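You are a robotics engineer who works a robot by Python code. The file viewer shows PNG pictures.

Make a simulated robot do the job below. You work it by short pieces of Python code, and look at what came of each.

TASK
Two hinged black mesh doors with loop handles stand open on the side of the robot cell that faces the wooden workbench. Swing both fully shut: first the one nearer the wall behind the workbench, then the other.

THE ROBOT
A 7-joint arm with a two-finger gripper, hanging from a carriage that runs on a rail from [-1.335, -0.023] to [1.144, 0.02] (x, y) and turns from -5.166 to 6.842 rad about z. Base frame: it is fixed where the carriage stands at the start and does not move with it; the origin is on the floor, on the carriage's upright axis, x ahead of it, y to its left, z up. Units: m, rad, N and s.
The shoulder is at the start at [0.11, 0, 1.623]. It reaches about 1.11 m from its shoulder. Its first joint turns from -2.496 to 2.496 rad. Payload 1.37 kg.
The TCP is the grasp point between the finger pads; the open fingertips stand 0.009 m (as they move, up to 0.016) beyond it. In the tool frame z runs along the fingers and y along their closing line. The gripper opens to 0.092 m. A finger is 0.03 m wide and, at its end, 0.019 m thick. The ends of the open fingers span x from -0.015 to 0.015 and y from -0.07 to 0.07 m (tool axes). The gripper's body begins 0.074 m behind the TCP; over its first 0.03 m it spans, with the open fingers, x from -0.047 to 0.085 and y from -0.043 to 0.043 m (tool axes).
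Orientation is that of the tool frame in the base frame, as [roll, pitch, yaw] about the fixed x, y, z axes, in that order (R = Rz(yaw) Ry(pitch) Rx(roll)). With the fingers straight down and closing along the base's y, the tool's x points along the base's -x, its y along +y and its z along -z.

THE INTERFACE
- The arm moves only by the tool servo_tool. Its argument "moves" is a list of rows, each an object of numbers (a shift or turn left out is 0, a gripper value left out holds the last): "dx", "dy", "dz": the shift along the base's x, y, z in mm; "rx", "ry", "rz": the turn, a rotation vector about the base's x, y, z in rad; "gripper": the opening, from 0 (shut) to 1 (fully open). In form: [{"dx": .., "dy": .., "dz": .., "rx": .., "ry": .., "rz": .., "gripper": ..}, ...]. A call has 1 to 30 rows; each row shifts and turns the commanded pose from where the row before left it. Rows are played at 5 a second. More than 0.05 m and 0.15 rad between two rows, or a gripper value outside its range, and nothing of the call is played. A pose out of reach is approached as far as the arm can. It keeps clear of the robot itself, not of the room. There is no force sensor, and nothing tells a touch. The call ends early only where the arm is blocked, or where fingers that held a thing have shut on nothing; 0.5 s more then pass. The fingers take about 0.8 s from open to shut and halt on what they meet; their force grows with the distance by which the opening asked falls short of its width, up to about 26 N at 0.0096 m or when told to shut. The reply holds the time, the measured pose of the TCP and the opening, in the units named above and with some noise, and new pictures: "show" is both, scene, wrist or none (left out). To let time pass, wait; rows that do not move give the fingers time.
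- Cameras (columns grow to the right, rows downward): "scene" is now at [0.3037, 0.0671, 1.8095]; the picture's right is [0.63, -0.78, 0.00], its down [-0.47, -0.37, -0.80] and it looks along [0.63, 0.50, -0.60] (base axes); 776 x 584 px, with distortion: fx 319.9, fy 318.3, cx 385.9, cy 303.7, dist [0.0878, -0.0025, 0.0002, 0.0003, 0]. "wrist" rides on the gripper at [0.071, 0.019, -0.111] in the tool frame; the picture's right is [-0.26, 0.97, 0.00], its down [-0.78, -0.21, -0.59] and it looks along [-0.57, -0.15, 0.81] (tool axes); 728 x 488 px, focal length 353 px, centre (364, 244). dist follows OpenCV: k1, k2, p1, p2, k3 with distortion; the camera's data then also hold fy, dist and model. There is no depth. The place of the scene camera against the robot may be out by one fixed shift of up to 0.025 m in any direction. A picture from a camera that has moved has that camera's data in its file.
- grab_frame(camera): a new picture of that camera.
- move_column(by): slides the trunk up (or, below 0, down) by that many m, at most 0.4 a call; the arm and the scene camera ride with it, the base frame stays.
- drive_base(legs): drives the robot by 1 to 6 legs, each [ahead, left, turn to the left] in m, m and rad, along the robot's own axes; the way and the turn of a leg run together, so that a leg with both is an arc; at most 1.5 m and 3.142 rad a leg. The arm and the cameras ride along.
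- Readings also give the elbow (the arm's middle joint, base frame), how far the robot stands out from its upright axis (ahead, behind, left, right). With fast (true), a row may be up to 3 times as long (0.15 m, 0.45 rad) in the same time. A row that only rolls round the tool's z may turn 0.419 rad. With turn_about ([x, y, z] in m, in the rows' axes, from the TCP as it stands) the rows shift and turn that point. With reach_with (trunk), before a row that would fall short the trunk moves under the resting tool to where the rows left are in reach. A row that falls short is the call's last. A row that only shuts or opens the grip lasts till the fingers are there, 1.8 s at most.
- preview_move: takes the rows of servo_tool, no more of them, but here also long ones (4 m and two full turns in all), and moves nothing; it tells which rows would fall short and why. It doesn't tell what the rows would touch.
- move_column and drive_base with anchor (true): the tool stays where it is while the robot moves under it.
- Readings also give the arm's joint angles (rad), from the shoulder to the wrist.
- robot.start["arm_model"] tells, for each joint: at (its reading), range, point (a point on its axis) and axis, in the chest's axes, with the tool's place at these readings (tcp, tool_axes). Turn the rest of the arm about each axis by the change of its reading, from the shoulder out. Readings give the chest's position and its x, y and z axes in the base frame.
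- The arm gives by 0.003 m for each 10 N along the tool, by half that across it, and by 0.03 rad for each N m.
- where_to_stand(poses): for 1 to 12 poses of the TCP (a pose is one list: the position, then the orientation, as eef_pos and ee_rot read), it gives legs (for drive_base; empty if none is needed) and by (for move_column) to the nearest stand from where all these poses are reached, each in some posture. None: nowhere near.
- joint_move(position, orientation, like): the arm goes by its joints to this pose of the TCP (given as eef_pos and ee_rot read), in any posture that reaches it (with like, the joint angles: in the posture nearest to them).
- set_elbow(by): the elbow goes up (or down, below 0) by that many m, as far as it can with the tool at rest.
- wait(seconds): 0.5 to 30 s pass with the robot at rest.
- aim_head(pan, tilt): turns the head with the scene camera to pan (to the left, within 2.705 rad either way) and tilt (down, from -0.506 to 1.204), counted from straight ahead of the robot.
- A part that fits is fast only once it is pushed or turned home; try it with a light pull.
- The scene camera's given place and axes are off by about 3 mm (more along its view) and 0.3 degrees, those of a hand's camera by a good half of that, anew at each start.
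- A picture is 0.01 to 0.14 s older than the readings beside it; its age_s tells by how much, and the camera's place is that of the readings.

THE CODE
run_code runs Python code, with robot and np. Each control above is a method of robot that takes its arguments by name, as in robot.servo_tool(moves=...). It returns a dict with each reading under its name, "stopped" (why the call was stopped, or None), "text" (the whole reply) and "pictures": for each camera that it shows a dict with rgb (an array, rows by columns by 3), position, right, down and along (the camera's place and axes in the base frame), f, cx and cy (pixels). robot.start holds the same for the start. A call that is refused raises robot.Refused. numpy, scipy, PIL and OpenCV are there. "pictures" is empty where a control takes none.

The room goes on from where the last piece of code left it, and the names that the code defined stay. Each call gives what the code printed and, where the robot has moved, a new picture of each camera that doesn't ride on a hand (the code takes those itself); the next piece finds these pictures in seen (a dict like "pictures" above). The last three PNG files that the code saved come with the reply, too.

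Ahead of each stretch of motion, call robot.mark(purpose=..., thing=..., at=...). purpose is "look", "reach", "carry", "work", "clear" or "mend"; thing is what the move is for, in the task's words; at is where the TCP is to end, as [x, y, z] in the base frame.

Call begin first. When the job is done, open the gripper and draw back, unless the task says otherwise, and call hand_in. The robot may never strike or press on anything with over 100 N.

Request:
begin()

```text
The code runs in /workdir/runs/start0.
time: 0.0
eef_pos: [0.6525, -0.3443, 1.3474]
ee_rot: [3.141, 0.0, 3.141]
width: 0.0917
joint angles: [1.384, 0.614, -0.52, 0.091, 0.264, -0.686, -0.234]
elbow: [0.4354, -0.2914, 1.565]
trunk travel left (down, up): [-0.455, 0.126]
robot x, y, heading: [-0.0004, -0.0002, -0.0]
stands out: [0.715, 0.14, 0.134, 0.415]
chest position: [0.0004, -0.0005, 1.5376]
chest axes: [[1.0, 0.0, 0.0], [0.0, 1.0, 0.0], [0.0, 0.0, 1.0]]
head pan, tilt: [0.675, 0.641]
at 0 s; pictures: scene
```

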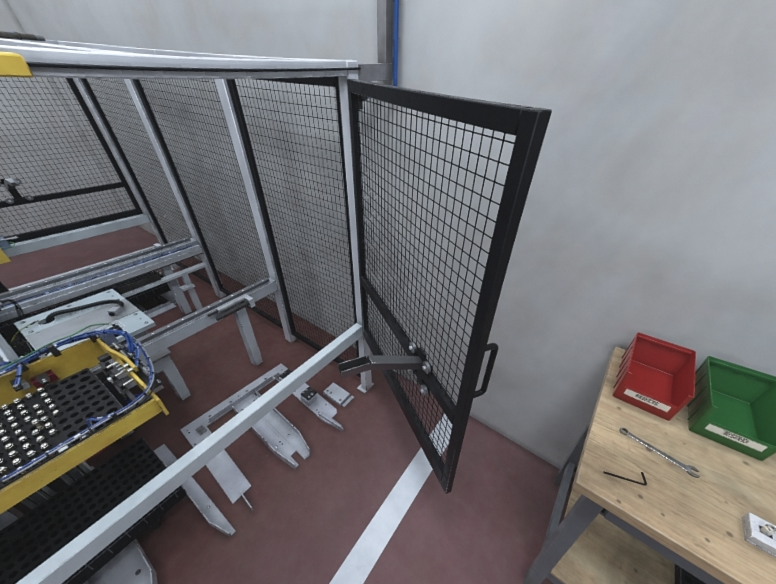

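```python
from PIL import Image
import cv2
s=robot.start
for k,v in s.items():
    if k not in('pictures','text'): print(k,v)
print(s['pictures'].keys())
for k,v in s['pictures']['scene'].items():
    if k!='rgb': print(k,v)
r=robot.grab_frame(camera='wrist')
print(r['text'])
Image.fromarray(r['pictures']['wrist']['rgb']).save('w0.png')
Image.fromarray(s['pictures']['scene']['rgb']).resize((1552,1168),Image.LANCZOS).save('s0.png')
```

```text
stopped None
time 0.0
eef_pos [0.6525, -0.3443, 1.3474]
ee_rot [3.141, 0.0, 3.141]
width 0.0917
joint angles [1.384, 0.614, -0.52, 0.091, 0.264, -0.686, -0.234]
elbow [0.4354, -0.2914, 1.565]
trunk travel left (down, up) [-0.455, 0.126]
robot x, y, heading [-0.0004, -0.0002, -0.0]
stands out [0.715, 0.14, 0.134, 0.415]
chest position [0.0004, -0.0005, 1.5376]
chest axes [[1.0, 0.0, 0.0], [0.0, 1.0, 0.0], [0.0, 0.0, 1.0]]
head pan, tilt [0.675, 0.641]
arm_model {'at': [1.3844, 0.61348, -0.52011, 0.09128, 0.26372, -0.68661, -0.2344], 'range': [[-2.46091, 2.46091], [-0.41888, 0.64577], [-0.62832, 0.62832], [-0.29671, 0.64577], [-2.86234, 2.86234], [-0.68068, 0.68068], [-3.00197, 3.00197]], 'point': [[0.11, 0.0, 0.085], [0.1292, -0.1017, -0.0787], [0.1852, -0.216, -0.0448], [0.4355, -0.2922, 0.0272], [0.494, -0.3062, 0.0592], [0.6534, -0.3442, 0.0217], [0.6534, -0.3442, -0.0383]], 'axis': [[0.0, 0.0, -1.0], [-2.9481, -0.5558, 0.0], [0.0988, -0.5239, -1.9276], [-1.3735, -3.6425, 0.9196], [0.8586, -0.2051, 0.4699], [-0.6968, -2.918, -0.0006], [0.0, 0.0002, -1.0]], 'slides': [False, False, False, False, False, False, False], 'tcp': [0.6534, -0.3442, -0.1913], 'tool_axes': [[-1.0, -0.0001, 0.0], [-0.0001, 1.0, 0.0002], [0.0, 0.0002, -1.0]]}
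dict_keys(['scene', 'wrist'])
position [0.3037 0.0671 1.8095]
right [ 0.6255 -0.7803  0.    ]
down [-0.4658 -0.3734 -0.8023]
along [ 0.626   0.5018 -0.597 ]
f 319.9
cx 385.9
cy 303.7
fy 318.3
dist [ 0.0878 -0.0025  0.0002  0.0003  0.    ]
model radial
age_s 0.019
taken
at 0 s; pictures: w0.png, s0.png
```

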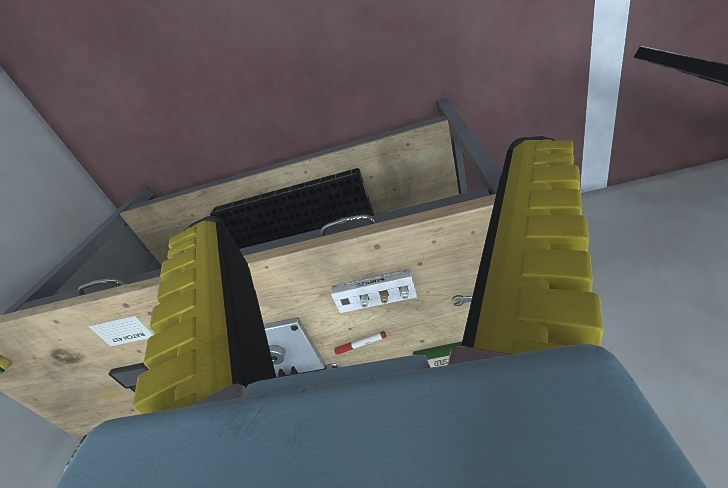

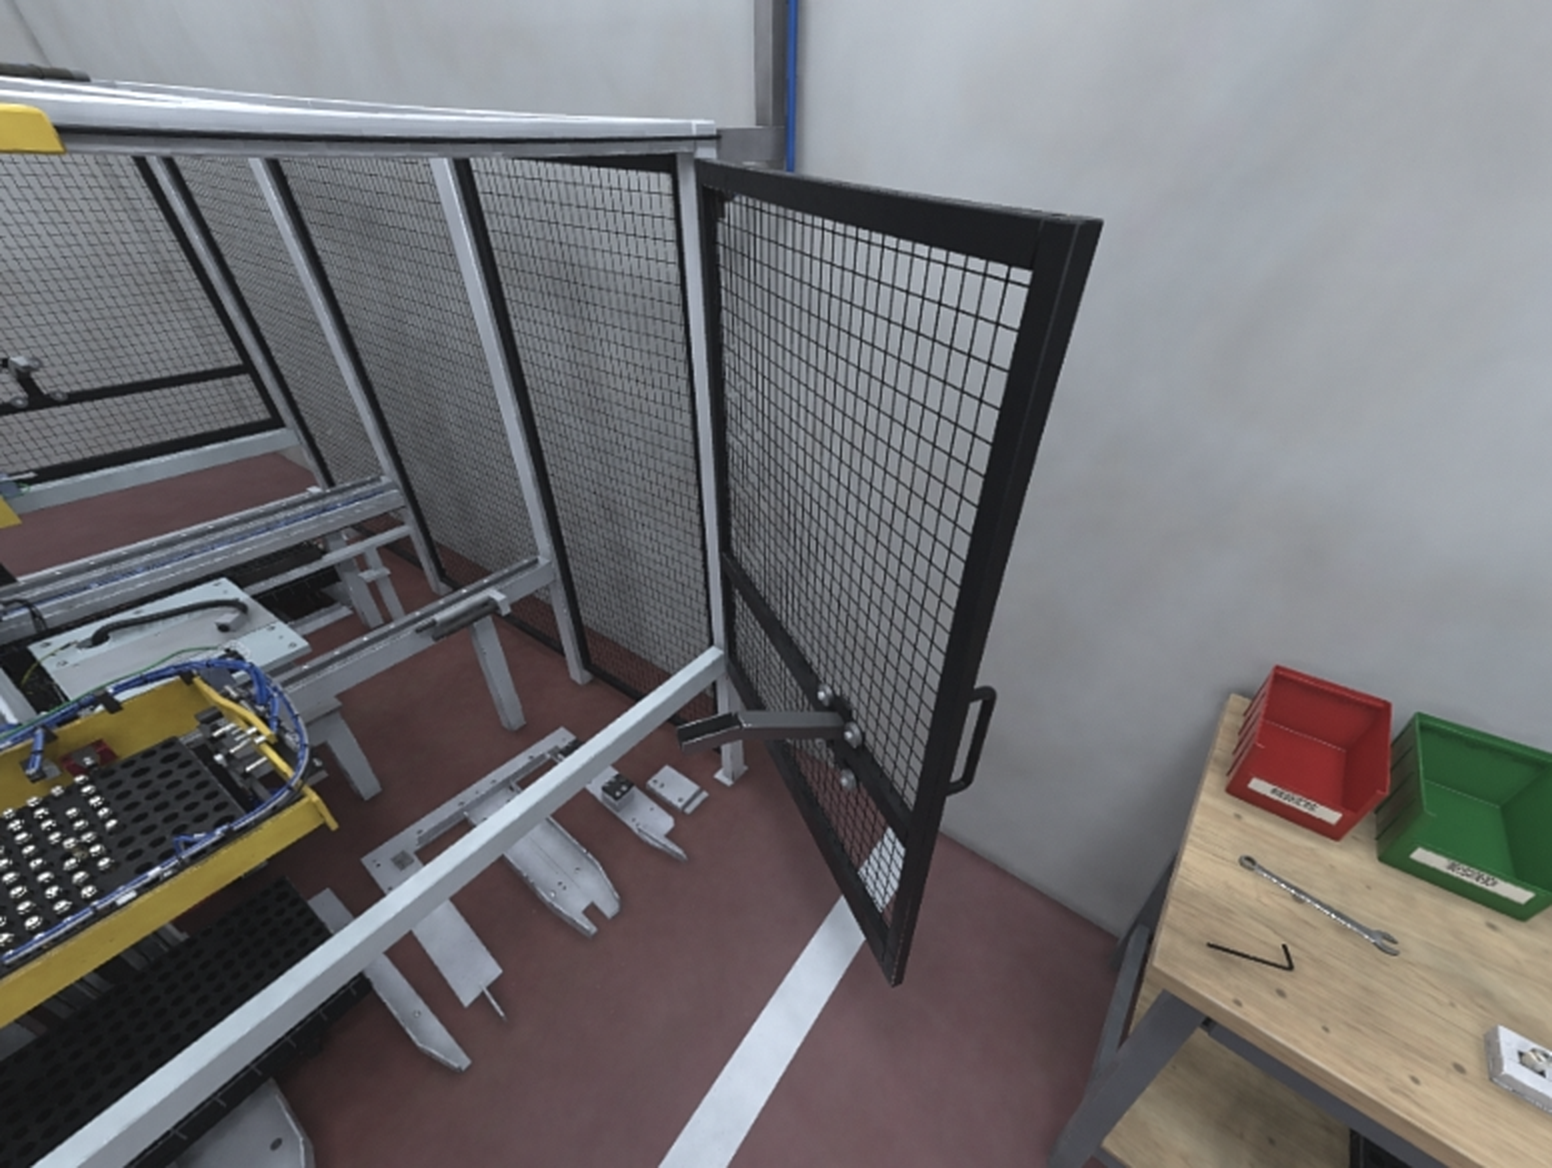

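```python
P=[s['pictures']['scene']]
W=[r['pictures']['wrist']]
def save(p,name,sc=2):
    im=Image.fromarray(p['rgb']); im.resize((int(im.width*sc),int(im.height*sc)),Image.LANCZOS).save(name)
robot.mark(purpose='look',thing='the two mesh doors',at=s['eef_pos'])
r=robot.aim_head(pan=2.2,tilt=0.55)
print(r['text'])
P.append(r['pictures']['scene']); save(P[-1],'s1.png')
for k,v in P[-1].items():
    if k!='rgb': print(k,v)
```

```text
time: 2.0
eef_pos: [0.6525, -0.3443, 1.3473]
ee_rot: [3.141, 0.0, 3.141]
width: 0.0917
joint angles: [1.384, 0.614, -0.52, 0.091, 0.264, -0.686, -0.234]
elbow: [0.4354, -0.2914, 1.565]
trunk travel left (down, up): [-0.455, 0.126]
robot x, y, heading: [-0.0004, -0.0002, -0.0]
stands out: [0.715, 0.14, 0.135, 0.415]
chest position: [0.0004, -0.0005, 1.5376]
chest axes: [[1.0, 0.0, 0.0], [0.0, 1.0, 0.0], [0.0, 0.0, 1.0]]
head pan, tilt: [2.201, 0.548]
position [0.1545 0.0898 1.8195]
right [0.8079 0.5893 0.    ]
down [ 0.3073 -0.4213 -0.8533]
along [-0.5028  0.6894 -0.5214]
f 319.9
cx 385.9
cy 303.7
fy 318.3
dist [ 0.0878 -0.0025  0.0002  0.0003  0.    ]
model radial
age_s 0.046
at 2 s; pictures: scene, s1.png
```

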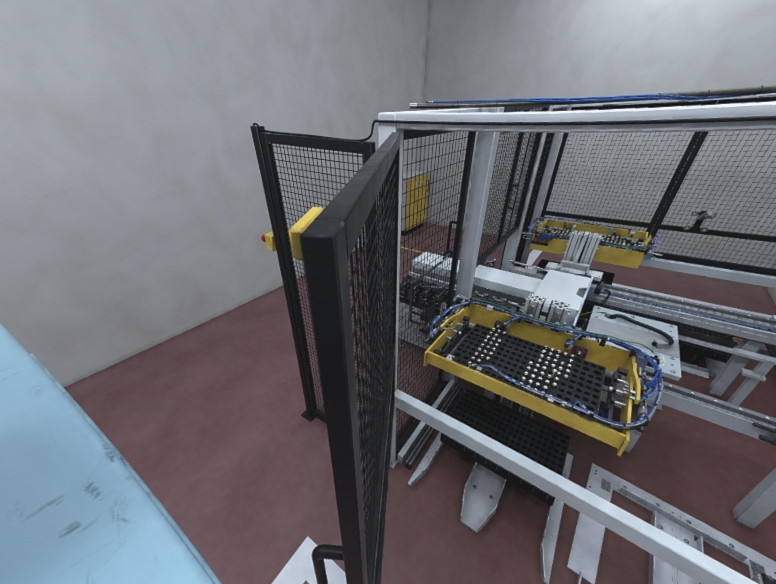

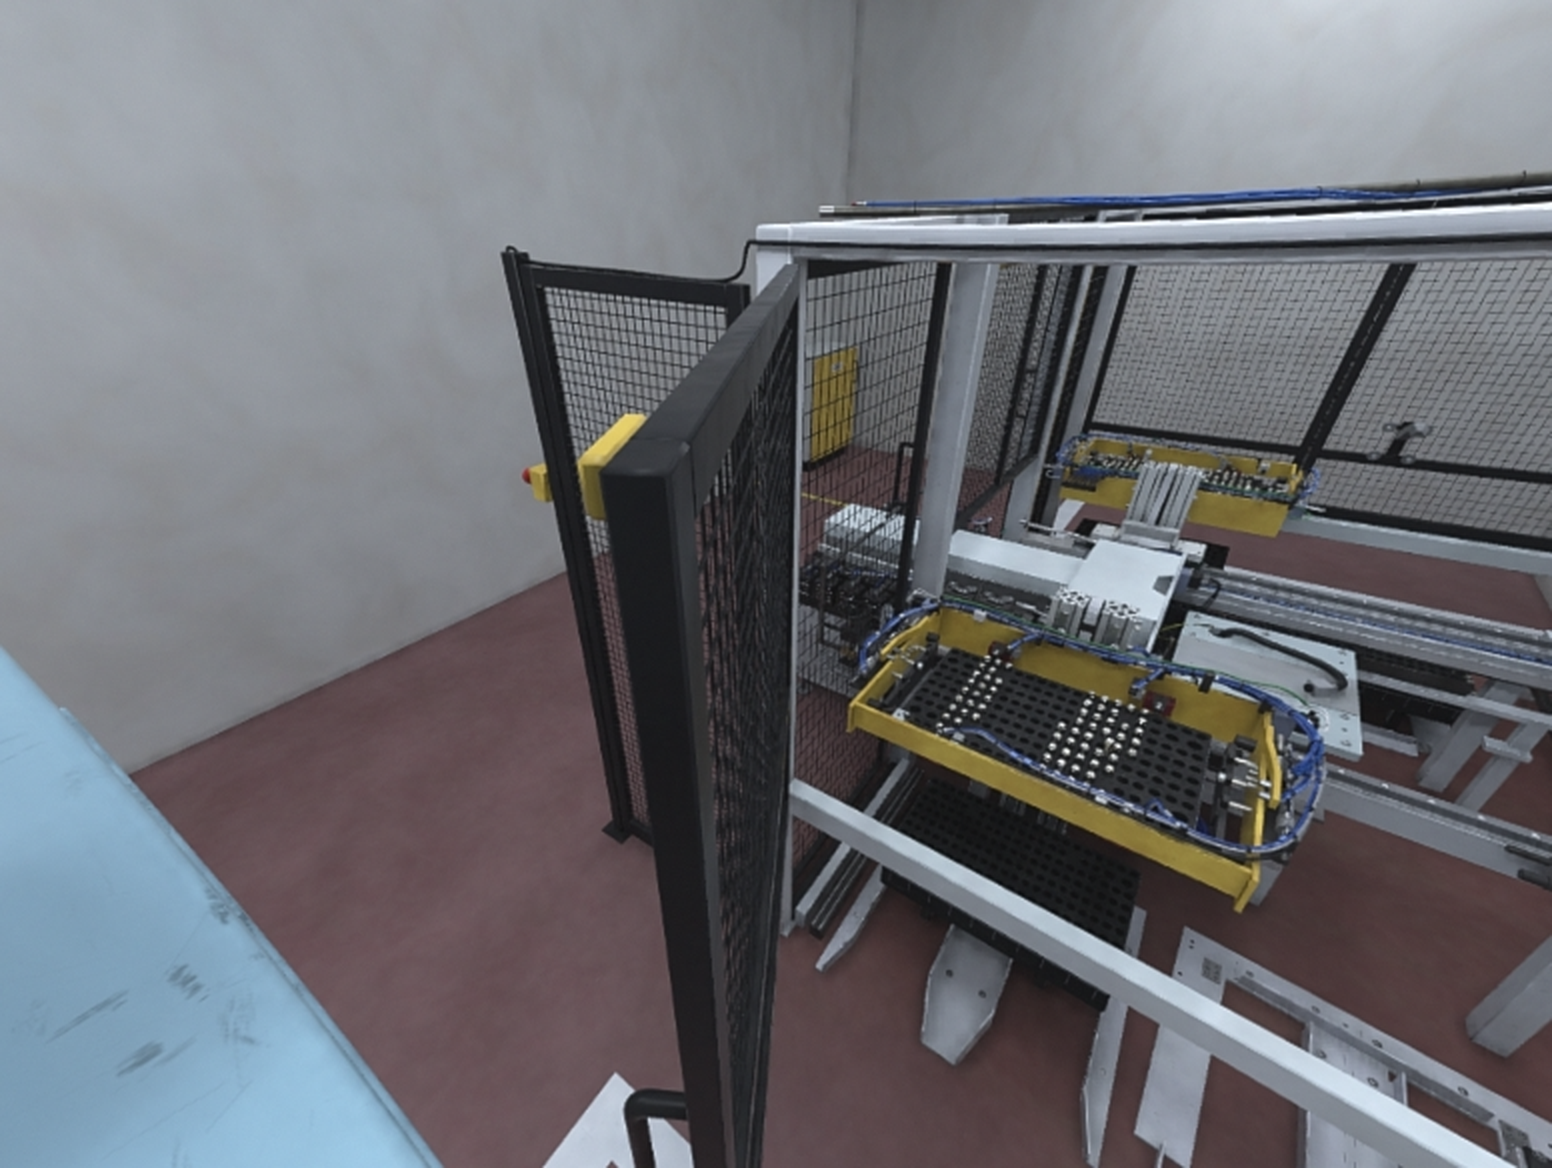

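```python
def ray(p,u,v):
    K=np.array([[p['f'],0,p['cx']],[0,p.get('fy',p['f']),p['cy']],[0,0,1.]])
    d=np.array(p.get('dist',np.zeros(5)),float)
    x,y=cv2.undistortPointsIter(np.array([[[u,v]]],float),K,d,None,None,(3,100,1e-9))[0,0]
    w=np.array(p['right'])*x+np.array(p['down'])*y+np.array(p['along'])
    return np.array(p['position'],float),w/np.linalg.norm(w)
def proj(p,X):
    X=np.atleast_2d(np.array(X,float))-np.array(p['position'])
    c=np.stack([X@np.array(p['right']),X@np.array(p['down']),X@np.array(p['along'])],1)
    K=np.array([[p['f'],0,p['cx']],[0,p.get('fy',p['f']),p['cy']],[0,0,1.]])
    d=np.array(p.get('dist',np.zeros(5)),float)
    return cv2.projectPoints(c,np.zeros(3),np.zeros(3),K,d)[0][:,0]
def onplane(p,u,v,ax,val):
    o,w=ray(p,u,v); return o+w*(val-o[ax])/w[ax]
def tri(obs):
    A=np.zeros((3,3));b=np.zeros(3)
    for p,u,v in obs:
        o,w=ray(p,u,v);M=np.eye(3)-np.outer(w,w);A+=M;b+=M@o
    X=np.linalg.solve(A,b)
    return X,[np.round(proj(p,X)[0]-[u,v],1) for p,u,v in obs]
from PIL import ImageDraw
def crop(p,box,name,sc=6,gamma=0.7,step=10):
    a=(255*(p['rgb']/255.)**gamma).astype(np.uint8)
    im=Image.fromarray(a).crop(box); im=im.resize((im.width*sc,im.height*sc),Image.BICUBIC)
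    d=ImageDraw.Draw(im)
    for u in range((box[0]//step+1)*step,box[2],step):
        x=(u-box[0]+.5)*sc; d.line([x,0,x,6],fill='yellow'); d.text((x-8,7),str(u),fill='yellow')
    for v in range((box[1]//step+1)*step,box[3],step):
        y=(v-box[1]+.5)*sc; d.line([0,y,6,y],fill='yellow'); d.text((8,y-5),str(v),fill='yellow')
    im.save(name)
np.set_printoptions(precision=4,suppress=True)
print('foot1',onplane(P[0],367,388,2,0))
print('foot2',onplane(P[1],394,466,2,0))
print('line',onplane(P[0],330,583,2,0),onplane(P[0],422,447,2,0),onplane(P[0],363,583,2,0),onplane(P[0],432,470,2,0))
print('wall',onplane(P[0],471,416,2,0),onplane(P[0],559,470,2,0))
crop(P[0],(320,290,520,500),'c0.png',5)
crop(P[0],(320,50,570,160),'c1.png',5)
crop(P[1],(270,90,430,280),'c2.png',5)
```

```text
foot1 [1.3487 1.0733 0.    ]
foot2 [-0.4786  1.0384  0.    ]
line [0.5016 0.5291 0.    ] [1.2342 0.5431 0.    ] [0.5877 0.4193 0.    ] [1.1606 0.43   0.    ]
wall [1.6019 0.4147 0.    ] [ 1.6037 -0.0936  0.    ]
at 2 s; pictures: c0.png, c1.png, c2.png
```

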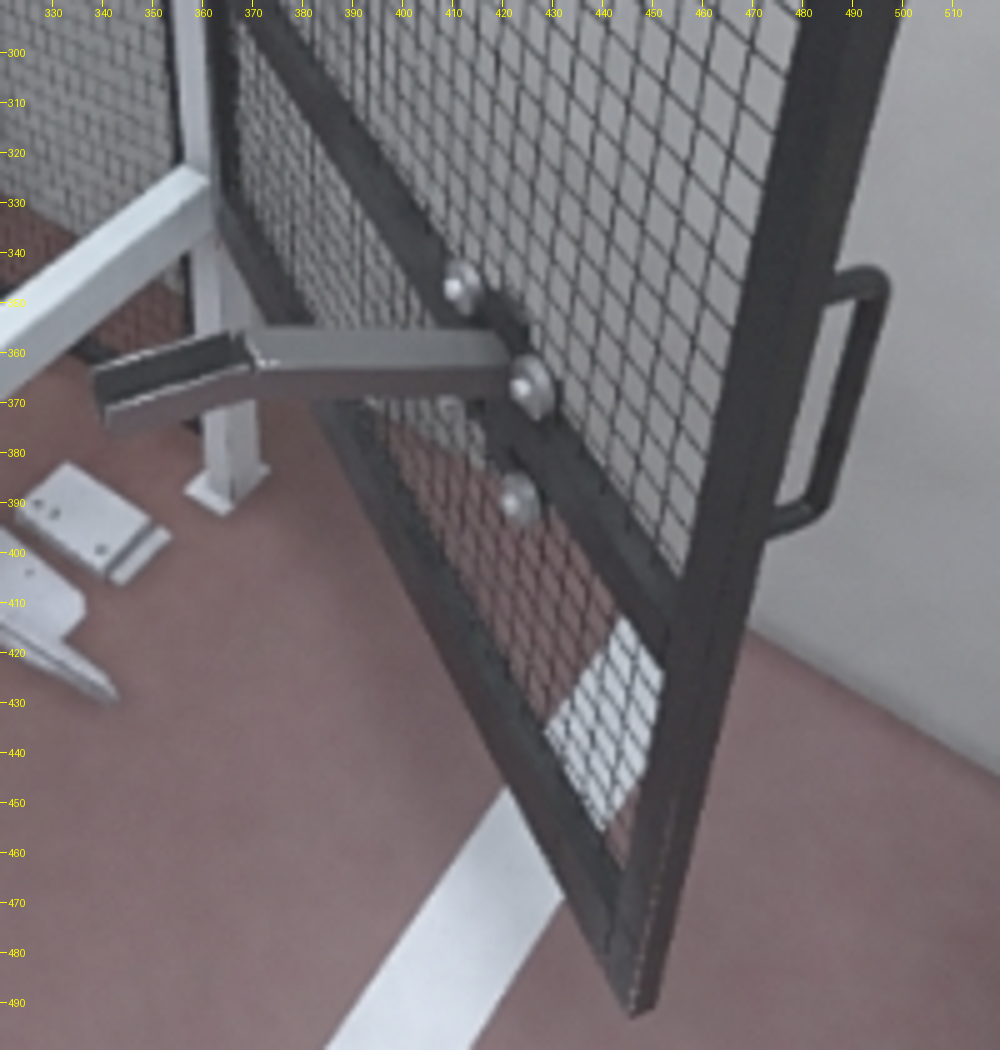

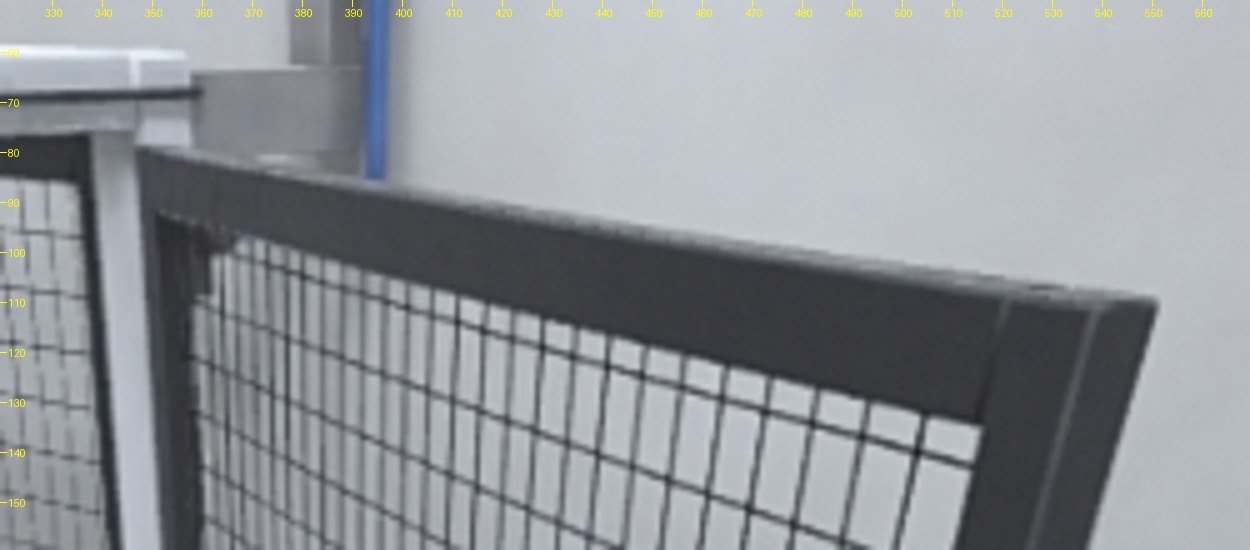

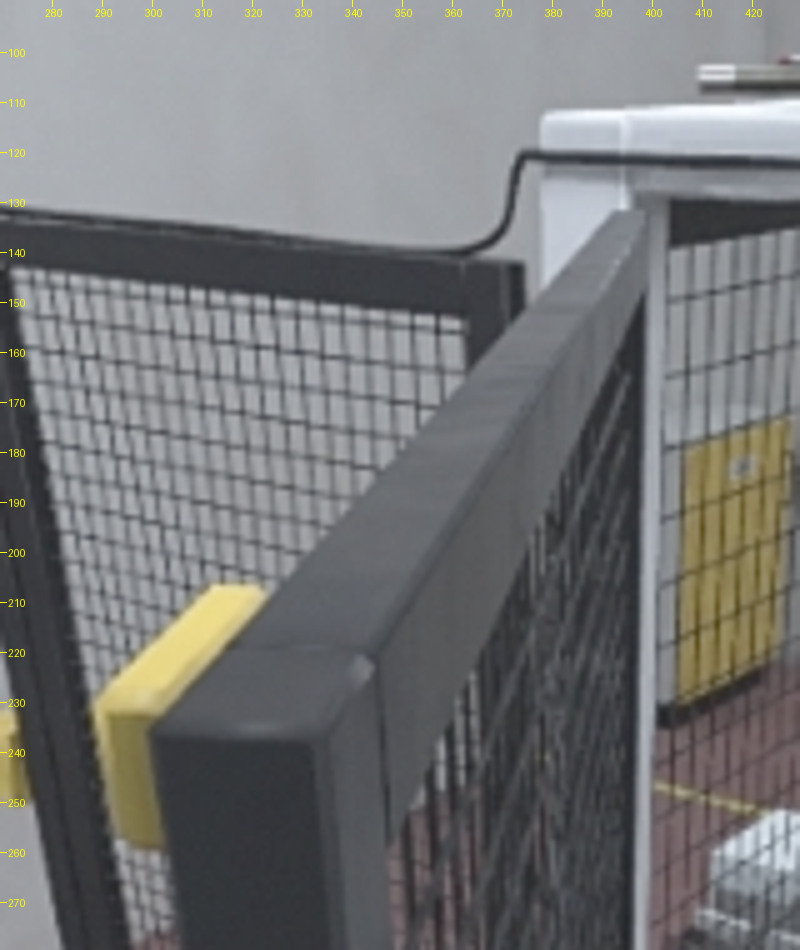

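```python
print('post1 foot near corner',onplane(P[0],365.5,389.5,2,0.005))
print('post1 top near corner',onplane(P[0],346.5,61,1,1.045), 'far', onplane(P[0],356.5,60,1,1.045))
print('door1 top hinge',onplane(P[0],347,79.5,1,1.04))
print('post2 top',onplane(P[1],394,112,1,1.015),onplane(P[1],378,113,1,1.015))
print('door2 top hinge',onplane(P[1],398,131.5,1,1.01),onplane(P[1],392,131.5,1,1.0))
print('low rail',onplane(P[0],361,325.5,1,1.045),onplane(P[1],395,395,1,1.015))
for z in (1.70,1.72,1.74,1.75,1.76):
  print(z,'door1 top free',onplane(P[0],538.5,111.5,2,z),onplane(P[0],551,109.5,2,z),'door2',onplane(P[1],333,237.5,2,z),onplane(P[1],300,236,2,z))
for z in (0.3,0.35,0.4,0.45,0.5):
  print(z,'door1 bot free',onplane(P[0],446.5,493,2,z),onplane(P[0],450.5,491,2,z))
print(tri([(P[0],446.5,493),(W[0],639,46)]))
print(tri([(P[0],450.5,491),(W[0],634,57)]))
crop(W[0],(620,30,728,100),'c0.png',8)
```

```text
post1 foot near corner [1.3298 1.0702 0.005 ]
post1 top near corner [1.3108 1.045  1.7954] far [1.3606 1.045  1.7979]
door1 top hinge [1.3022 1.04   1.7476]
post2 top [-0.4908  1.015   1.7979] [-0.5503  1.015   1.7947]
door2 top hinge [-0.4717  1.01    1.7499] [-0.4867  1.      1.7499]
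low rail [1.2972 1.045  0.6222] [-0.4651  1.015   0.6128]
1.7 door1 top free [1.267  0.3625 1.7   ] [1.312 0.348 1.7  ] door2 [-0.0877  0.3252  1.7   ] [-0.1192  0.3072  1.7   ]
1.72 door1 top free [1.091  0.3085 1.72  ] [1.1278 0.2967 1.72  ] door2 [-0.0472  0.2858  1.72  ] [-0.0734  0.2708  1.72  ]
1.74 door1 top free [0.9151 0.2546 1.74  ] [0.9437 0.2454 1.74  ] door2 [-0.0066  0.2464  1.74  ] [-0.0276  0.2344  1.74  ]
1.75 door1 top free [0.8271 0.2276 1.75  ] [0.8516 0.2197 1.75  ] door2 [0.0136 0.2267 1.75  ] [-0.0047  0.2162  1.75  ]
1.76 door1 top free [0.7391 0.2006 1.76  ] [0.7595 0.1941 1.76  ] door2 [0.0339 0.207  1.76  ] [0.0182 0.198  1.76  ]
0.3 door1 bot free [0.9769 0.2716 0.3   ] [0.9948 0.2622 0.3   ]
0.35 door1 bot free [0.9546 0.2649 0.35  ] [0.9719 0.2557 0.35  ]
0.4 door1 bot free [0.9323 0.2581 0.4   ] [0.949  0.2493 0.4   ]
0.45 door1 bot free [0.91   0.2513 0.45  ] [0.9261 0.2428 0.45  ]
0.5 door1 bot free [0.8877 0.2445 0.5   ] [0.9032 0.2363 0.5   ]
(array([0.8493, 0.2328, 0.5709]), [array([-0.4,  2.1]), array([1.2, 2.7])])
(array([0.8682, 0.2265, 0.5677]), [array([-0.3,  1.2]), array([0.7, 1.5])])
at 2 s; pictures: c0.png
```

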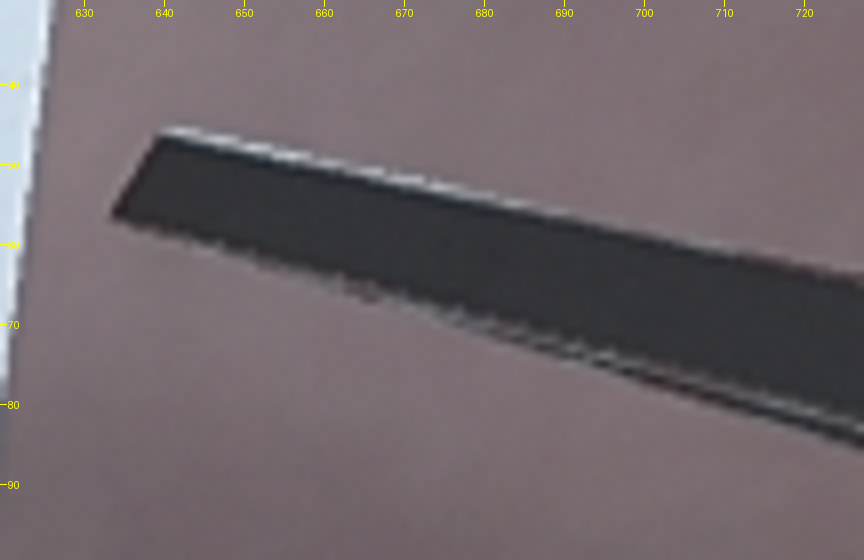

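```python
def onpl(p,u,v,X0,n):
    o,w=ray(p,u,v); return o+w*((np.array(X0)-o)@n)/(w@n)
d1=np.array([-0.5,-0.866,0]); X0=np.array([0.868,0.2265,0])-0.02*d1
for uv in [(494.5,346),(483,391.5),(485,348),(473,395)]:
    print(onpl(P[0],*uv,X0,d1))
d2=np.array([0.53,-0.848,0]); X0=np.array([-0.01,0.22,0])-0.02*d2
for uv in [(317,552),(343,553)]:
    print(onpl(P[1],*uv,X0,d2))
print('bench', tri([(P[0],693,471),(W[0],460,300)]))
print(onplane(P[0],575,484,2,0.88),onplane(P[0],616,347,2,0.88))
crop(P[1],(270,490,430,584),'c0.png',6)
from scipy.spatial.transform import Rotation as Rot
am=s['arm_model']
def fk(q,chest=np.array([0,0,1.5376]),head=0.,pts=False):
    R=np.eye(3);t=np.zeros(3);out=[]
    for i in range(7):
        p=np.array(am['point'][i]);a=np.array(am['axis'][i])
        out.append(R@p+t)
        Ri=Rot.from_rotvec(a*(q[i]-am['at'][i])).as_matrix()
        t=t+R@(p-Ri@p);R=R@Ri
    X=R@np.array(am['tcp'])+t;Rt=R@np.array(am['tool_axes']).T
    Rz=Rot.from_euler('z',head).as_matrix()
    if pts: return [Rz@o+chest for o in out+[X]]
    return Rz@X+chest,Rz@Rt
print(np.array(fk(np.zeros(7),pts=True)),fk(np.zeros(7))[1])
print(np.array(fk(am['at'],pts=True)))
```

```text
[0.9207 0.2192 1.2501]
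[0.9232 0.2177 1.0739]
[0.8965 0.2331 1.253 ]
[0.8954 0.2338 1.0732]
[-0.0582  0.2134  1.2619]
[-0.0262  0.2335  1.2644]
bench (array([ 1.1763, -0.2697,  0.9043]), [array([-0.6,  0.8]), array([0.1, 1.1])])
[ 0.9602 -0.0568  0.88  ] [ 1.624  -0.0453  0.88  ]
[[0.11   0.     1.6226]
 [0.2135 0.     1.4589]
 [0.2135 0.0339 1.3316]
 [0.2506 0.0338 1.0628]
 [0.2506 0.0338 0.9947]
 [0.1404 0.0339 0.8676]
 [0.1404 0.0338 0.8076]
 [0.1404 0.0338 0.6546]] [[-1.     -0.0001 -0.0003]
 [-0.0001  1.     -0.0001]
 [ 0.0003 -0.0001 -1.    ]]
[[ 0.11    0.      1.6226]
 [ 0.1292 -0.1017  1.4589]
 [ 0.1852 -0.216   1.4928]
 [ 0.4355 -0.2922  1.5648]
 [ 0.494  -0.3062  1.5968]
 [ 0.6534 -0.3442  1.5593]
 [ 0.6534 -0.3442  1.4993]
 [ 0.6534 -0.3442  1.3463]]
at 2 s; pictures: c0.png
```

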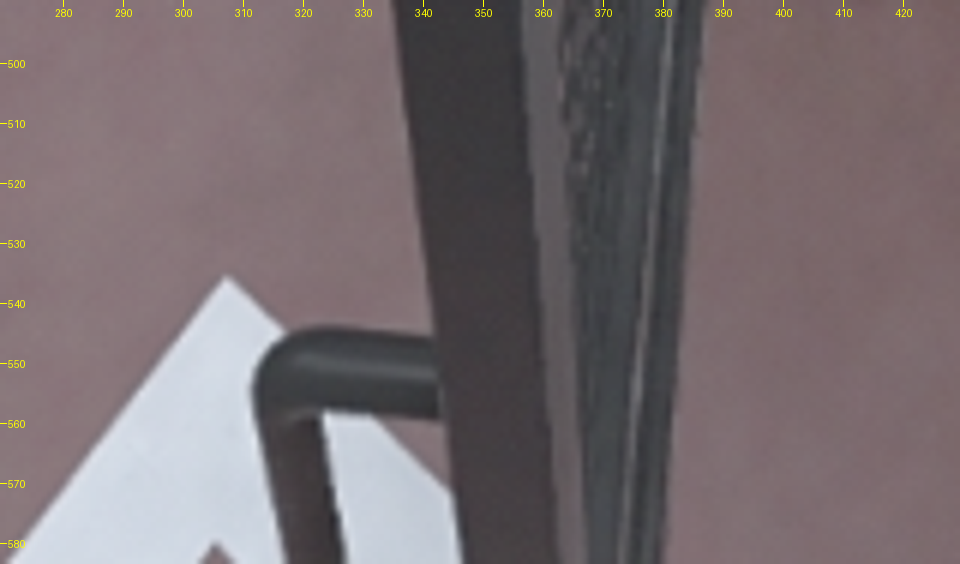

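```python
from scipy.optimize import least_squares
lo=np.array(am['range'])[:,0];hi=np.array(am['range'])[:,1]
gain=np.linalg.norm(np.array(am['axis']),axis=1)
def Rtool(psi,pitch,roll=0):
    psi,pitch=np.radians([psi,pitch])
    z=np.array([np.cos(psi)*np.cos(pitch),np.sin(psi)*np.cos(pitch),-np.sin(pitch)])
    y=np.array([-np.sin(psi),np.cos(psi),0]); x=np.cross(y,z)
    return np.stack([x,y,z],1)@Rot.from_euler('z',roll,degrees=True).as_matrix()
def ik(X,R,chest,head,q0,wc=0.002):
    def f(q):
        x,r=fk(q,chest,head)
        m=(2*q-lo-hi)/(hi-lo)
        return np.r_[x-X,0.3*Rot.from_matrix(r@R.T).as_rotvec(),0.002*(q-q0)*gain,wc*m**3]
    so=least_squares(f,np.clip(q0,lo+1e-4,hi-1e-4),bounds=(lo,hi),max_nfev=60)
    return so.x,np.linalg.norm(so.fun[:6])
H1=np.array([1.335,1.02,0]);H2=np.array([-0.495,0.99,0])
h1=np.array([0.922,0.218,1.17]);h2=np.array([-0.058,0.213,1.17])
def arc(H,h,a): return H+Rot.from_euler('z',a,degrees=True).apply(h-H)
print(arc(H1,h1,-59),arc(H2,h2,59))
for bx,hd,dz,pit in [(0.43,90,0,30),(0.5,60,0,30),(0.55,60,0,20),(0.55,60,-0.1,30)]:
    chest=np.array([bx,0.0173*bx,1.5376+dz]);q=np.array([1.5,0.2,0,0.3,-1,0.5,1])
    print(bx,hd,dz,pit)
    for t in np.linspace(0,1,5):
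        best=None
        for q0 in ([q] if t>0 else [np.array([1.5,0.2,0,0.3,a,b,c]) for a in(-1.5,1.5) for b in(-.5,.5) for c in (-1.5,1.5)]):
            qq,e=ik(arc(H1,h1,-59*t),Rtool(122-31*t,pit),chest,np.radians(hd),q0)
            if t==0 and e<2e-3: print('   cand',qq)
            if best is None or e<best[1]: best=(qq,e)
        q,e=best
        print(t,q,round(e,4),fk(q,chest,np.radians(hd),True)[3])
def pose(X,R): return list(map(float,X))+list(map(float,Rot.from_matrix(R).as_euler('xyz')))
print(robot.where_to_stand(poses=[pose(arc(H1,h1,-59*t),Rtool(122-31*t,30)) for t in np.linspace(0,1,5)])['text'])
print(robot.where_to_stand(poses=[pose(arc(H1,h1,-59*t),Rtool(122-31*t,30)) for t in np.linspace(0,1,5)]+[pose(arc(H2,h2,59*t),Rtool(60+31*t,30)) for t in np.linspace(0,1,5)])['text'])
```

```text
[0.4348 0.9609 1.17  ] [0.3961 0.9644 1.17  ]
0.43 90 0 30
   cand [ 2.4609  0.4269 -0.4502 -0.0482  0.657  -0.589  -2.1369]
   cand [ 1.2368  0.2586  0.2411  0.1659 -1.8719  0.6807  1.1798]
0.0 [ 2.4609  0.4269 -0.4502 -0.0482  0.657  -0.589  -2.1369] 0.0001 [ 0.8693 -0.0366  1.4103]
0.25 [ 2.4609  0.4372 -0.6149 -0.2967  1.1582 -0.2987 -2.6992] 0.0163 [0.8565 0.0472 1.4391]
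0.5 [ 2.3537  0.1047 -0.6283 -0.2967  0.7332  0.0472 -2.4302] 0.0047 [0.7787 0.1789 1.2703]
0.75 [ 1.7735  0.0164 -0.624  -0.1307  0.8448  0.0912 -2.4647] 0.0 [0.636  0.3699 1.2484]
1.0 [ 0.5534  0.3732 -0.2345 -0.0345  1.8192 -0.0078 -2.0623] 0.0001 [0.5344 0.5819 1.3322]
0.5 60 0 30
   cand [ 2.1767  0.4556 -0.6283 -0.1798  0.7564 -0.459  -2.3482]
   cand [ 0.4674  0.0508  0.4983  0.3886 -1.096   0.5455  1.6988]
   cand [ 0.6677  0.1133  0.3211  0.4278 -1.3433  0.6199  1.9319]
0.0 [ 0.6677  0.1133  0.3211  0.4278 -1.3433  0.6199  1.9319] 0.0 [0.8368 0.0794 1.1483]
0.25 [ 0.2865 -0.0459  0.2899  0.5923 -1.788   0.4243  2.4629] 0.0001 [0.6998 0.0851 1.105 ]
0.5 [-0.356   0.0217  0.0982  0.5509 -2.6077  0.4134  2.8919] 0.0001 [0.601  0.2645 1.0712]
0.75 [-0.644   0.1374  0.0761  0.3597 -2.8623  0.2683  3.002 ] 0.0183 [0.5264 0.3976 1.1137]
1.0 [-0.826   0.383   0.0651 -0.0738 -2.5603 -0.0709  2.7006] 0.0002 [0.4136 0.5605 1.3315]
0.55 60 0 20
   cand [ 2.2804  0.3885 -0.6283 -0.2007  0.6711 -0.4571 -2.3982]
   cand [ 0.527  -0.0103  0.5037  0.4476 -0.9205  0.4876  1.703 ]
   cand [ 0.7261  0.0634  0.3044  0.4807 -1.1958  0.5798  2.0146]
0.0 [ 0.7261  0.0634  0.3044  0.4807 -1.1958  0.5798  2.0146] 0.0 [0.838  0.0559 1.1244]
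0.25 [ 0.2563 -0.096   0.1975  0.6049 -1.8256  0.397   2.3338] 0.0001 [0.6773 0.0789 1.0884]
0.5 [-0.3662 -0.019  -0.09    0.5449 -2.7293  0.3475  2.5813] 0.0001 [0.5426 0.2344 1.0656]
0.75 [-0.7229  0.1105  0.0685  0.3466 -2.8623  0.1622  3.002 ] 0.0307 [0.555  0.3667 1.0988]
1.0 [-0.7642  0.3623 -0.0533 -0.0472 -2.338  -0.1482  2.4526] 0.0002 [0.4324 0.5464 1.3081]
0.55 60 -0.1 30
   cand [ 0.6374  0.0602  0.6084  0.5365 -0.8434  0.4677  2.0848]
   cand [ 0.7104  0.1176  0.4635  0.5599 -0.9784  0.526   2.3634]
0.0 [ 0.7104  0.1176  0.4635  0.5599 -0.9784  0.526   2.3634] 0.0001 [0.8895 0.0124 1.1009]
0.25 [ 0.2342 -0.1311  0.6283  0.6458 -1.6921  0.1987  2.7063] 0.0174 [ 0.8054 -0.0062  1.1504]
0.5 [-0.3839  0.1945 -0.0636  0.6265 -2.8504  0.6807  3.002 ] 0.032 [0.5867 0.4623 1.0506]
0.75 [-0.6834  0.2139  0.0748  0.3868 -2.8623  0.378   3.002 ] 0.0501 [0.5525 0.4696 1.0662]
1.0 [-1.0387  0.4529  0.2009 -0.1235 -2.8623 -0.0555  2.9894] 0.0011 [0.4318 0.5555 1.3163]
legs: [[0.2315, 0.0041, 0.0], [0.0, 0.0, 0.262]]
by: -0.2
legs: [[0.3131, 0.0055, 0.0], [0.0, 0.0, 0.524]]
by: 0.0
at 2 s; pictures: scene
```

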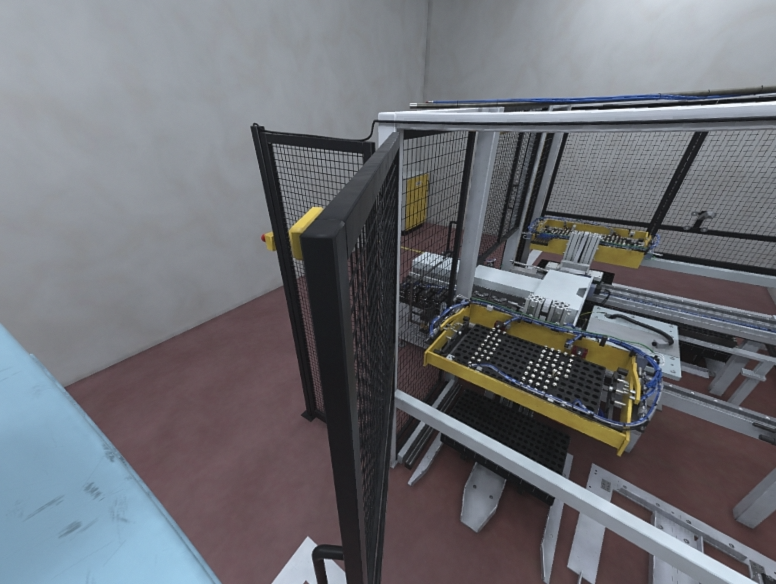

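```python
from scipy.optimize import lsq_linear
from scipy.spatial.transform import Slerp
AP=np.array(am['point']);AA=np.array(am['axis']);AT=np.array(am['at'])
def rodr(v): return cv2.Rodrigues(np.array(v,float))[0]
def fkj(q,chest,head):
    R=rodr([0,0,head]);t=np.array(chest,float);ps=[];ax=[]
    for i in range(7):
        ps.append(R@AP[i]+t);ax.append(R@AA[i])
        Ri=rodr(AA[i]*(q[i]-AT[i]));t=t+R@(AP[i]-Ri@AP[i]);R=R@Ri
    X=R@np.array(am['tcp'])+t;Rt=R@np.array(am['tool_axes']).T
    ps=np.array(ps);ax=np.array(ax)
    return X,Rt,np.vstack([np.cross(ax,X-ps).T,ax.T]),np.vstack([ps,X])
def step_ik(q,X,R,chest,head,wt=None,cen=0.0):
    wt=np.ones(7) if wt is None else wt
    for it in range(6):
        x,r,J,ps=fkj(q,chest,head)
        e=np.r_[X-x,0.3*Rot.from_matrix(R@r.T).as_rotvec()];J=J.copy();J[3:]*=0.3
        m=(2*q-lo-hi)/(hi-lo)
        g=-cen*m**3*(hi-lo)/2 if it==0 else np.zeros(7)
        so=lsq_linear(np.vstack([J,0.02*np.diag(wt)]),np.r_[e,0.02*wt*g],bounds=(lo-q-1e-9,hi-q+1e-9),method='bvls')
        q=q+so.x
    x,r,J,ps=fkj(q,chest,head)
    return q,np.linalg.norm(np.r_[X-x,0.3*Rot.from_matrix(R@r.T).as_rotvec()]),ps
def segd(p,a,b):
    t=np.clip(((p-a)@(b-a))/((b-a)@(b-a)),0,1); return np.linalg.norm(p-a-np.outer(t,b-a),axis=1)
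E1=np.array([0.858,0.23,0]);E2=np.array([0.003,0.222,0])
def clear(ps,a1,a2):
    pts=np.vstack([np.linspace(ps[i],ps[i+1],6) for i in range(6)])[:,:2]
    return min(segd(pts,H1[:2],arc(H1,E1,a1)[:2]).min(),segd(pts,H2[:2],arc(H2,E2,a2)[:2]).min())
def interp(keys,ds=0.03,dr=0.1):
    out=[]
    for (Xa,Ra,*da),(Xb,Rb,*db) in zip(keys[:-1],keys[1:]):
        rv=Rot.from_matrix(Rb@Ra.T).as_rotvec()
        n=int(np.ceil(max(np.linalg.norm(Xb-Xa)/ds,np.linalg.norm(rv)/dr,1e-6)))
        for k in range(1,n+1):
            t=k/n;out.append((Xa+(Xb-Xa)*t,rodr(rv*t)@Ra,*(np.array(da)+(np.array(db)-np.array(da))*t)))
    return out
def sim(q,path,bx,hd,dz=0,wt=None,cen=0.0,every=4):
    chest=np.array([bx,0.0173*bx,1.5376+dz]);me=0;mc=9
    for i,(X,R,a1,a2) in enumerate(path):
        q,e,ps=step_ik(q,X,R,chest,np.radians(hd),wt,cen);c=clear(ps,a1,a2);me=max(me,e);mc=min(mc,c)
        if every and (i%every==0 or i==len(path)-1): print('  ',np.round(X,2),np.round(q,2),'e%.3f c%.2f'%(e,c),np.round(ps[3],2))
    print(' max err %.3f min clear %.2f'%(me,mc),np.round(q,2))
    return q
A=np.array
for bx,hd,dz in [(0.43,40,0),(0.38,40,0)]:
  for wt,cen in [(None,0.0),(gain,0.05)]:
    print(bx,hd,dz,wt is None)
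    q=np.clip(AT,lo,hi);X,R,_,_=fkj(q,[bx,0.0173*bx,1.5376+dz],np.radians(hd))
    hh=A([0.922,0.218,1.19]);Rg=Rtool(118,25)
    keys=[(X,R,0,0),(hh-0.09*Rg[:,2],Rg,0,0)]+[(arc(H1,hh,-59*t),Rtool(118-25*t,25),-59*t,0) for t in np.linspace(0,1,12)]
    q=sim(q,interp(keys),bx,hd,dz,wt,cen,every=5)
print(robot.preview_move(moves=[{'dx':0,'dy':300,'dz':-100,'rz':0.5}]))
```

```text
0.43 40 0 True
   [1.14 0.16 1.34] [ 1.49  0.61 -0.57  0.1   0.32 -0.67 -0.27] e0.000 c0.21 [0.94 0.04 1.55]
   [1.09 0.16 1.31] [ 1.74  0.65 -0.63  0.01  0.76 -0.54 -0.81] e0.009 c0.26 [ 0.91 -0.02  1.57]
   [1.04 0.15 1.27] [ 1.83  0.64 -0.63 -0.11  1.08 -0.49 -1.61] e0.000 c0.26 [ 0.9  -0.06  1.57]
   [0.98 0.15 1.24] [ 1.91  0.5  -0.62 -0.08  0.87 -0.55 -1.95] e0.000 c0.27 [ 0.9  -0.12  1.48]
   [0.92 0.22 1.19] [ 1.84  0.41 -0.63 -0.12  0.73 -0.5  -2.15] e0.000 c0.19 [ 0.91 -0.09  1.43]
   [0.8  0.29 1.19] [ 1.72  0.41 -0.63 -0.3   1.09 -0.31 -2.71] e0.017 c0.20 [ 0.92 -0.04  1.42]
   [0.7  0.38 1.19] [ 1.74  0.17 -0.63 -0.3   0.57 -0.11 -2.34] e0.037 c0.19 [0.88 0.02 1.29]
   [0.6  0.49 1.19] [ 1.42  0.07 -0.63 -0.3   0.43  0.06 -2.15] e0.022 c0.19 [0.84 0.18 1.26]
   [0.53 0.61 1.19] [ 1.1  -0.01 -0.62 -0.23  0.45  0.13 -2.22] e0.000 c0.20 [0.75 0.29 1.24]
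   [0.48 0.74 1.19] [ 0.71 -0.04 -0.63 -0.06  0.73  0.07 -2.47] e0.000 c0.20 [0.63 0.37 1.25]
   [0.44 0.88 1.19] [-0.13  0.25 -0.43  0.05  1.84  0.04 -2.44] e0.000 c0.20 [0.57 0.49 1.26]
   [0.43 0.96 1.19] [-0.86  0.38  0.04 -0.03  2.26 -0.06 -2.3 ] e0.003 c0.20 [0.51 0.56 1.33]
 max err 0.037 min clear 0.19 [-0.86  0.38  0.04 -0.03  2.26 -0.06 -2.3 ]
0.43 40 0 False
   [1.14 0.16 1.34] [ 1.48  0.62 -0.56  0.09  0.35 -0.66 -0.28] e0.000 c0.20 [0.94 0.04 1.56]
   [1.09 0.16 1.31] [ 1.74  0.65 -0.63  0.01  0.76 -0.54 -0.81] e0.009 c0.26 [ 0.91 -0.02  1.57]
   [1.04 0.15 1.27] [ 1.83  0.64 -0.63 -0.11  1.08 -0.49 -1.61] e0.000 c0.26 [ 0.9  -0.06  1.57]
   [0.98 0.15 1.24] [ 1.88  0.51 -0.6  -0.1   0.9  -0.55 -2.01] e0.000 c0.27 [ 0.9  -0.12  1.49]
   [0.92 0.22 1.19] [ 1.84  0.41 -0.63 -0.12  0.74 -0.5  -2.16] e0.000 c0.19 [ 0.91 -0.09  1.43]
   [0.8  0.29 1.19] [ 1.72  0.41 -0.63 -0.3   1.09 -0.31 -2.71] e0.017 c0.20 [ 0.92 -0.04  1.42]
   [0.7  0.38 1.19] [ 1.74  0.17 -0.63 -0.3   0.57 -0.11 -2.34] e0.037 c0.19 [0.88 0.02 1.29]
   [0.6  0.49 1.19] [ 1.42  0.07 -0.63 -0.3   0.43  0.06 -2.15] e0.022 c0.19 [0.84 0.18 1.26]
   [0.53 0.61 1.19] [ 1.08  0.   -0.63 -0.23  0.45  0.13 -2.16] e0.000 c0.20 [0.75 0.29 1.25]
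   [0.48 0.74 1.19] [ 0.71 -0.04 -0.63 -0.06  0.73  0.07 -2.47] e0.000 c0.20 [0.63 0.37 1.25]
   [0.44 0.88 1.19] [-0.13  0.25 -0.43  0.05  1.83  0.04 -2.43] e0.000 c0.20 [0.57 0.49 1.27]
   [0.43 0.96 1.19] [-0.86  0.38  0.04 -0.03  2.24 -0.06 -2.28] e0.003 c0.20 [0.51 0.56 1.33]
 max err 0.037 min clear 0.19 [-0.86  0.38  0.04 -0.03  2.24 -0.06 -2.28]
0.38 40 0 True
   [1.1  0.16 1.34] [ 1.48  0.6  -0.56  0.1   0.31 -0.67 -0.28] e0.000 c0.18 [0.89 0.04 1.55]
   [1.06 0.16 1.31] [ 1.73  0.63 -0.63  0.03  0.7  -0.55 -0.77] e0.000 c0.24 [ 0.86 -0.03  1.56]
   [1.02 0.15 1.27] [ 1.83  0.55 -0.63 -0.01  0.81 -0.54 -1.33] e0.000 c0.25 [ 0.86 -0.08  1.51]
   [0.98 0.15 1.24] [ 1.88  0.4  -0.6   0.04  0.64 -0.64 -1.69] e0.000 c0.26 [ 0.85 -0.11  1.41]
   [0.92 0.22 1.19] [ 1.84  0.33 -0.62 -0.01  0.52 -0.58 -1.91] e0.000 c0.19 [ 0.85 -0.08  1.37]
   [0.8  0.29 1.19] [ 1.68  0.46 -0.63 -0.27  1.15 -0.36 -2.64] e0.000 c0.19 [ 0.88 -0.02  1.45]
   [0.7  0.38 1.19] [ 1.7   0.23 -0.63 -0.3   0.9  -0.15 -2.61] e0.026 c0.19 [0.85 0.01 1.32]
   [0.6  0.49 1.19] [ 1.51  0.08 -0.63 -0.3   0.65  0.04 -2.39] e0.006 c0.19 [0.81 0.14 1.26]
   [0.53 0.61 1.19] [ 1.22 -0.01 -0.6  -0.22  0.61  0.1  -2.45] e0.000 c0.20 [0.72 0.26 1.23]
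   [0.48 0.74 1.19] [ 0.78 -0.03 -0.62 -0.07  0.9   0.06 -2.62] e0.000 c0.20 [0.61 0.35 1.24]
   [0.44 0.88 1.19] [-0.02  0.26 -0.44  0.03  1.85  0.02 -2.48] e0.000 c0.20 [0.56 0.48 1.27]
   [0.43 0.96 1.19] [-0.75  0.39  0.02 -0.05  2.19 -0.08 -2.28] e0.000 c0.20 [0.5  0.56 1.34]
 max err 0.026 min clear 0.18 [-0.75  0.39  0.02 -0.05  2.19 -0.08 -2.28]
0.38 40 0 False
   [1.1  0.16 1.34] [ 1.47  0.62 -0.55  0.09  0.34 -0.66 -0.29] e0.000 c0.18 [0.89 0.04 1.56]
   [1.06 0.16 1.31] [ 1.73  0.63 -0.63  0.03  0.7  -0.55 -0.77] e0.000 c0.24 [ 0.86 -0.03  1.56]
   [1.02 0.15 1.27] [ 1.83  0.56 -0.62 -0.01  0.82 -0.54 -1.34] e0.000 c0.25 [ 0.86 -0.08  1.52]
   [0.98 0.15 1.24] [ 1.81  0.46 -0.56 -0.02  0.77 -0.6  -1.82] e0.000 c0.26 [ 0.87 -0.12  1.45]
   [0.92 0.22 1.19] [ 1.76  0.39 -0.58 -0.05  0.66 -0.55 -2.02] e0.000 c0.19 [ 0.87 -0.08  1.4 ]
   [0.8  0.29 1.19] [ 1.68  0.46 -0.63 -0.27  1.15 -0.36 -2.64] e0.000 c0.19 [ 0.88 -0.02  1.45]
   [0.7  0.38 1.19] [ 1.7   0.23 -0.63 -0.3   0.9  -0.15 -2.61] e0.026 c0.19 [0.85 0.01 1.32]
   [0.6  0.49 1.19] [ 1.51  0.08 -0.63 -0.3   0.65  0.04 -2.39] e0.006 c0.19 [0.81 0.14 1.26]
   [0.53 0.61 1.19] [ 1.17  0.02 -0.63 -0.22  0.59  0.09 -2.3 ] e0.000 c0.20 [0.73 0.27 1.25]
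   [0.48 0.74 1.19] [ 0.76 -0.   -0.63 -0.07  0.9   0.06 -2.54] e0.000 c0.20 [0.62 0.36 1.25]
   [0.44 0.88 1.19] [-0.02  0.26 -0.44  0.02  1.8   0.02 -2.41] e0.000 c0.20 [0.56 0.48 1.28]
   [0.43 0.96 1.19] [-0.74  0.39  0.02 -0.04  2.16 -0.08 -2.25] e0.001 c0.20 [0.5  0.56 1.34]
 max err 0.026 min clear 0.18 [-0.74  0.39  0.02 -0.04  2.16 -0.08 -2.25]
{'stopped': None, 'text': 'would fall short: row 1 (row 1: joint 3, 6 at its end (1 is at the shoulder); short by 0.255 m and 0.401 rad; no clear posture reaches the last pose from here; it does with the tool turned by [-0.454, -0.244, 0.0] rad about the base axes; with reach_with the robot looks for a place from which the rows are in reach)', 'would fall short': 'row 1 (row 1: joint 3, 6 at its end (1 is at the shoulder); short by 0.255 m and 0.401 rad; no clear posture reaches the last pose from here; it does with the tool turned by [-0.454, -0.244, 0.0] rad about the base axes; with reach_with the robot looks for a place from which the rows are in reach)', 'pictures': {}}
at 2 s; pictures: scene
```

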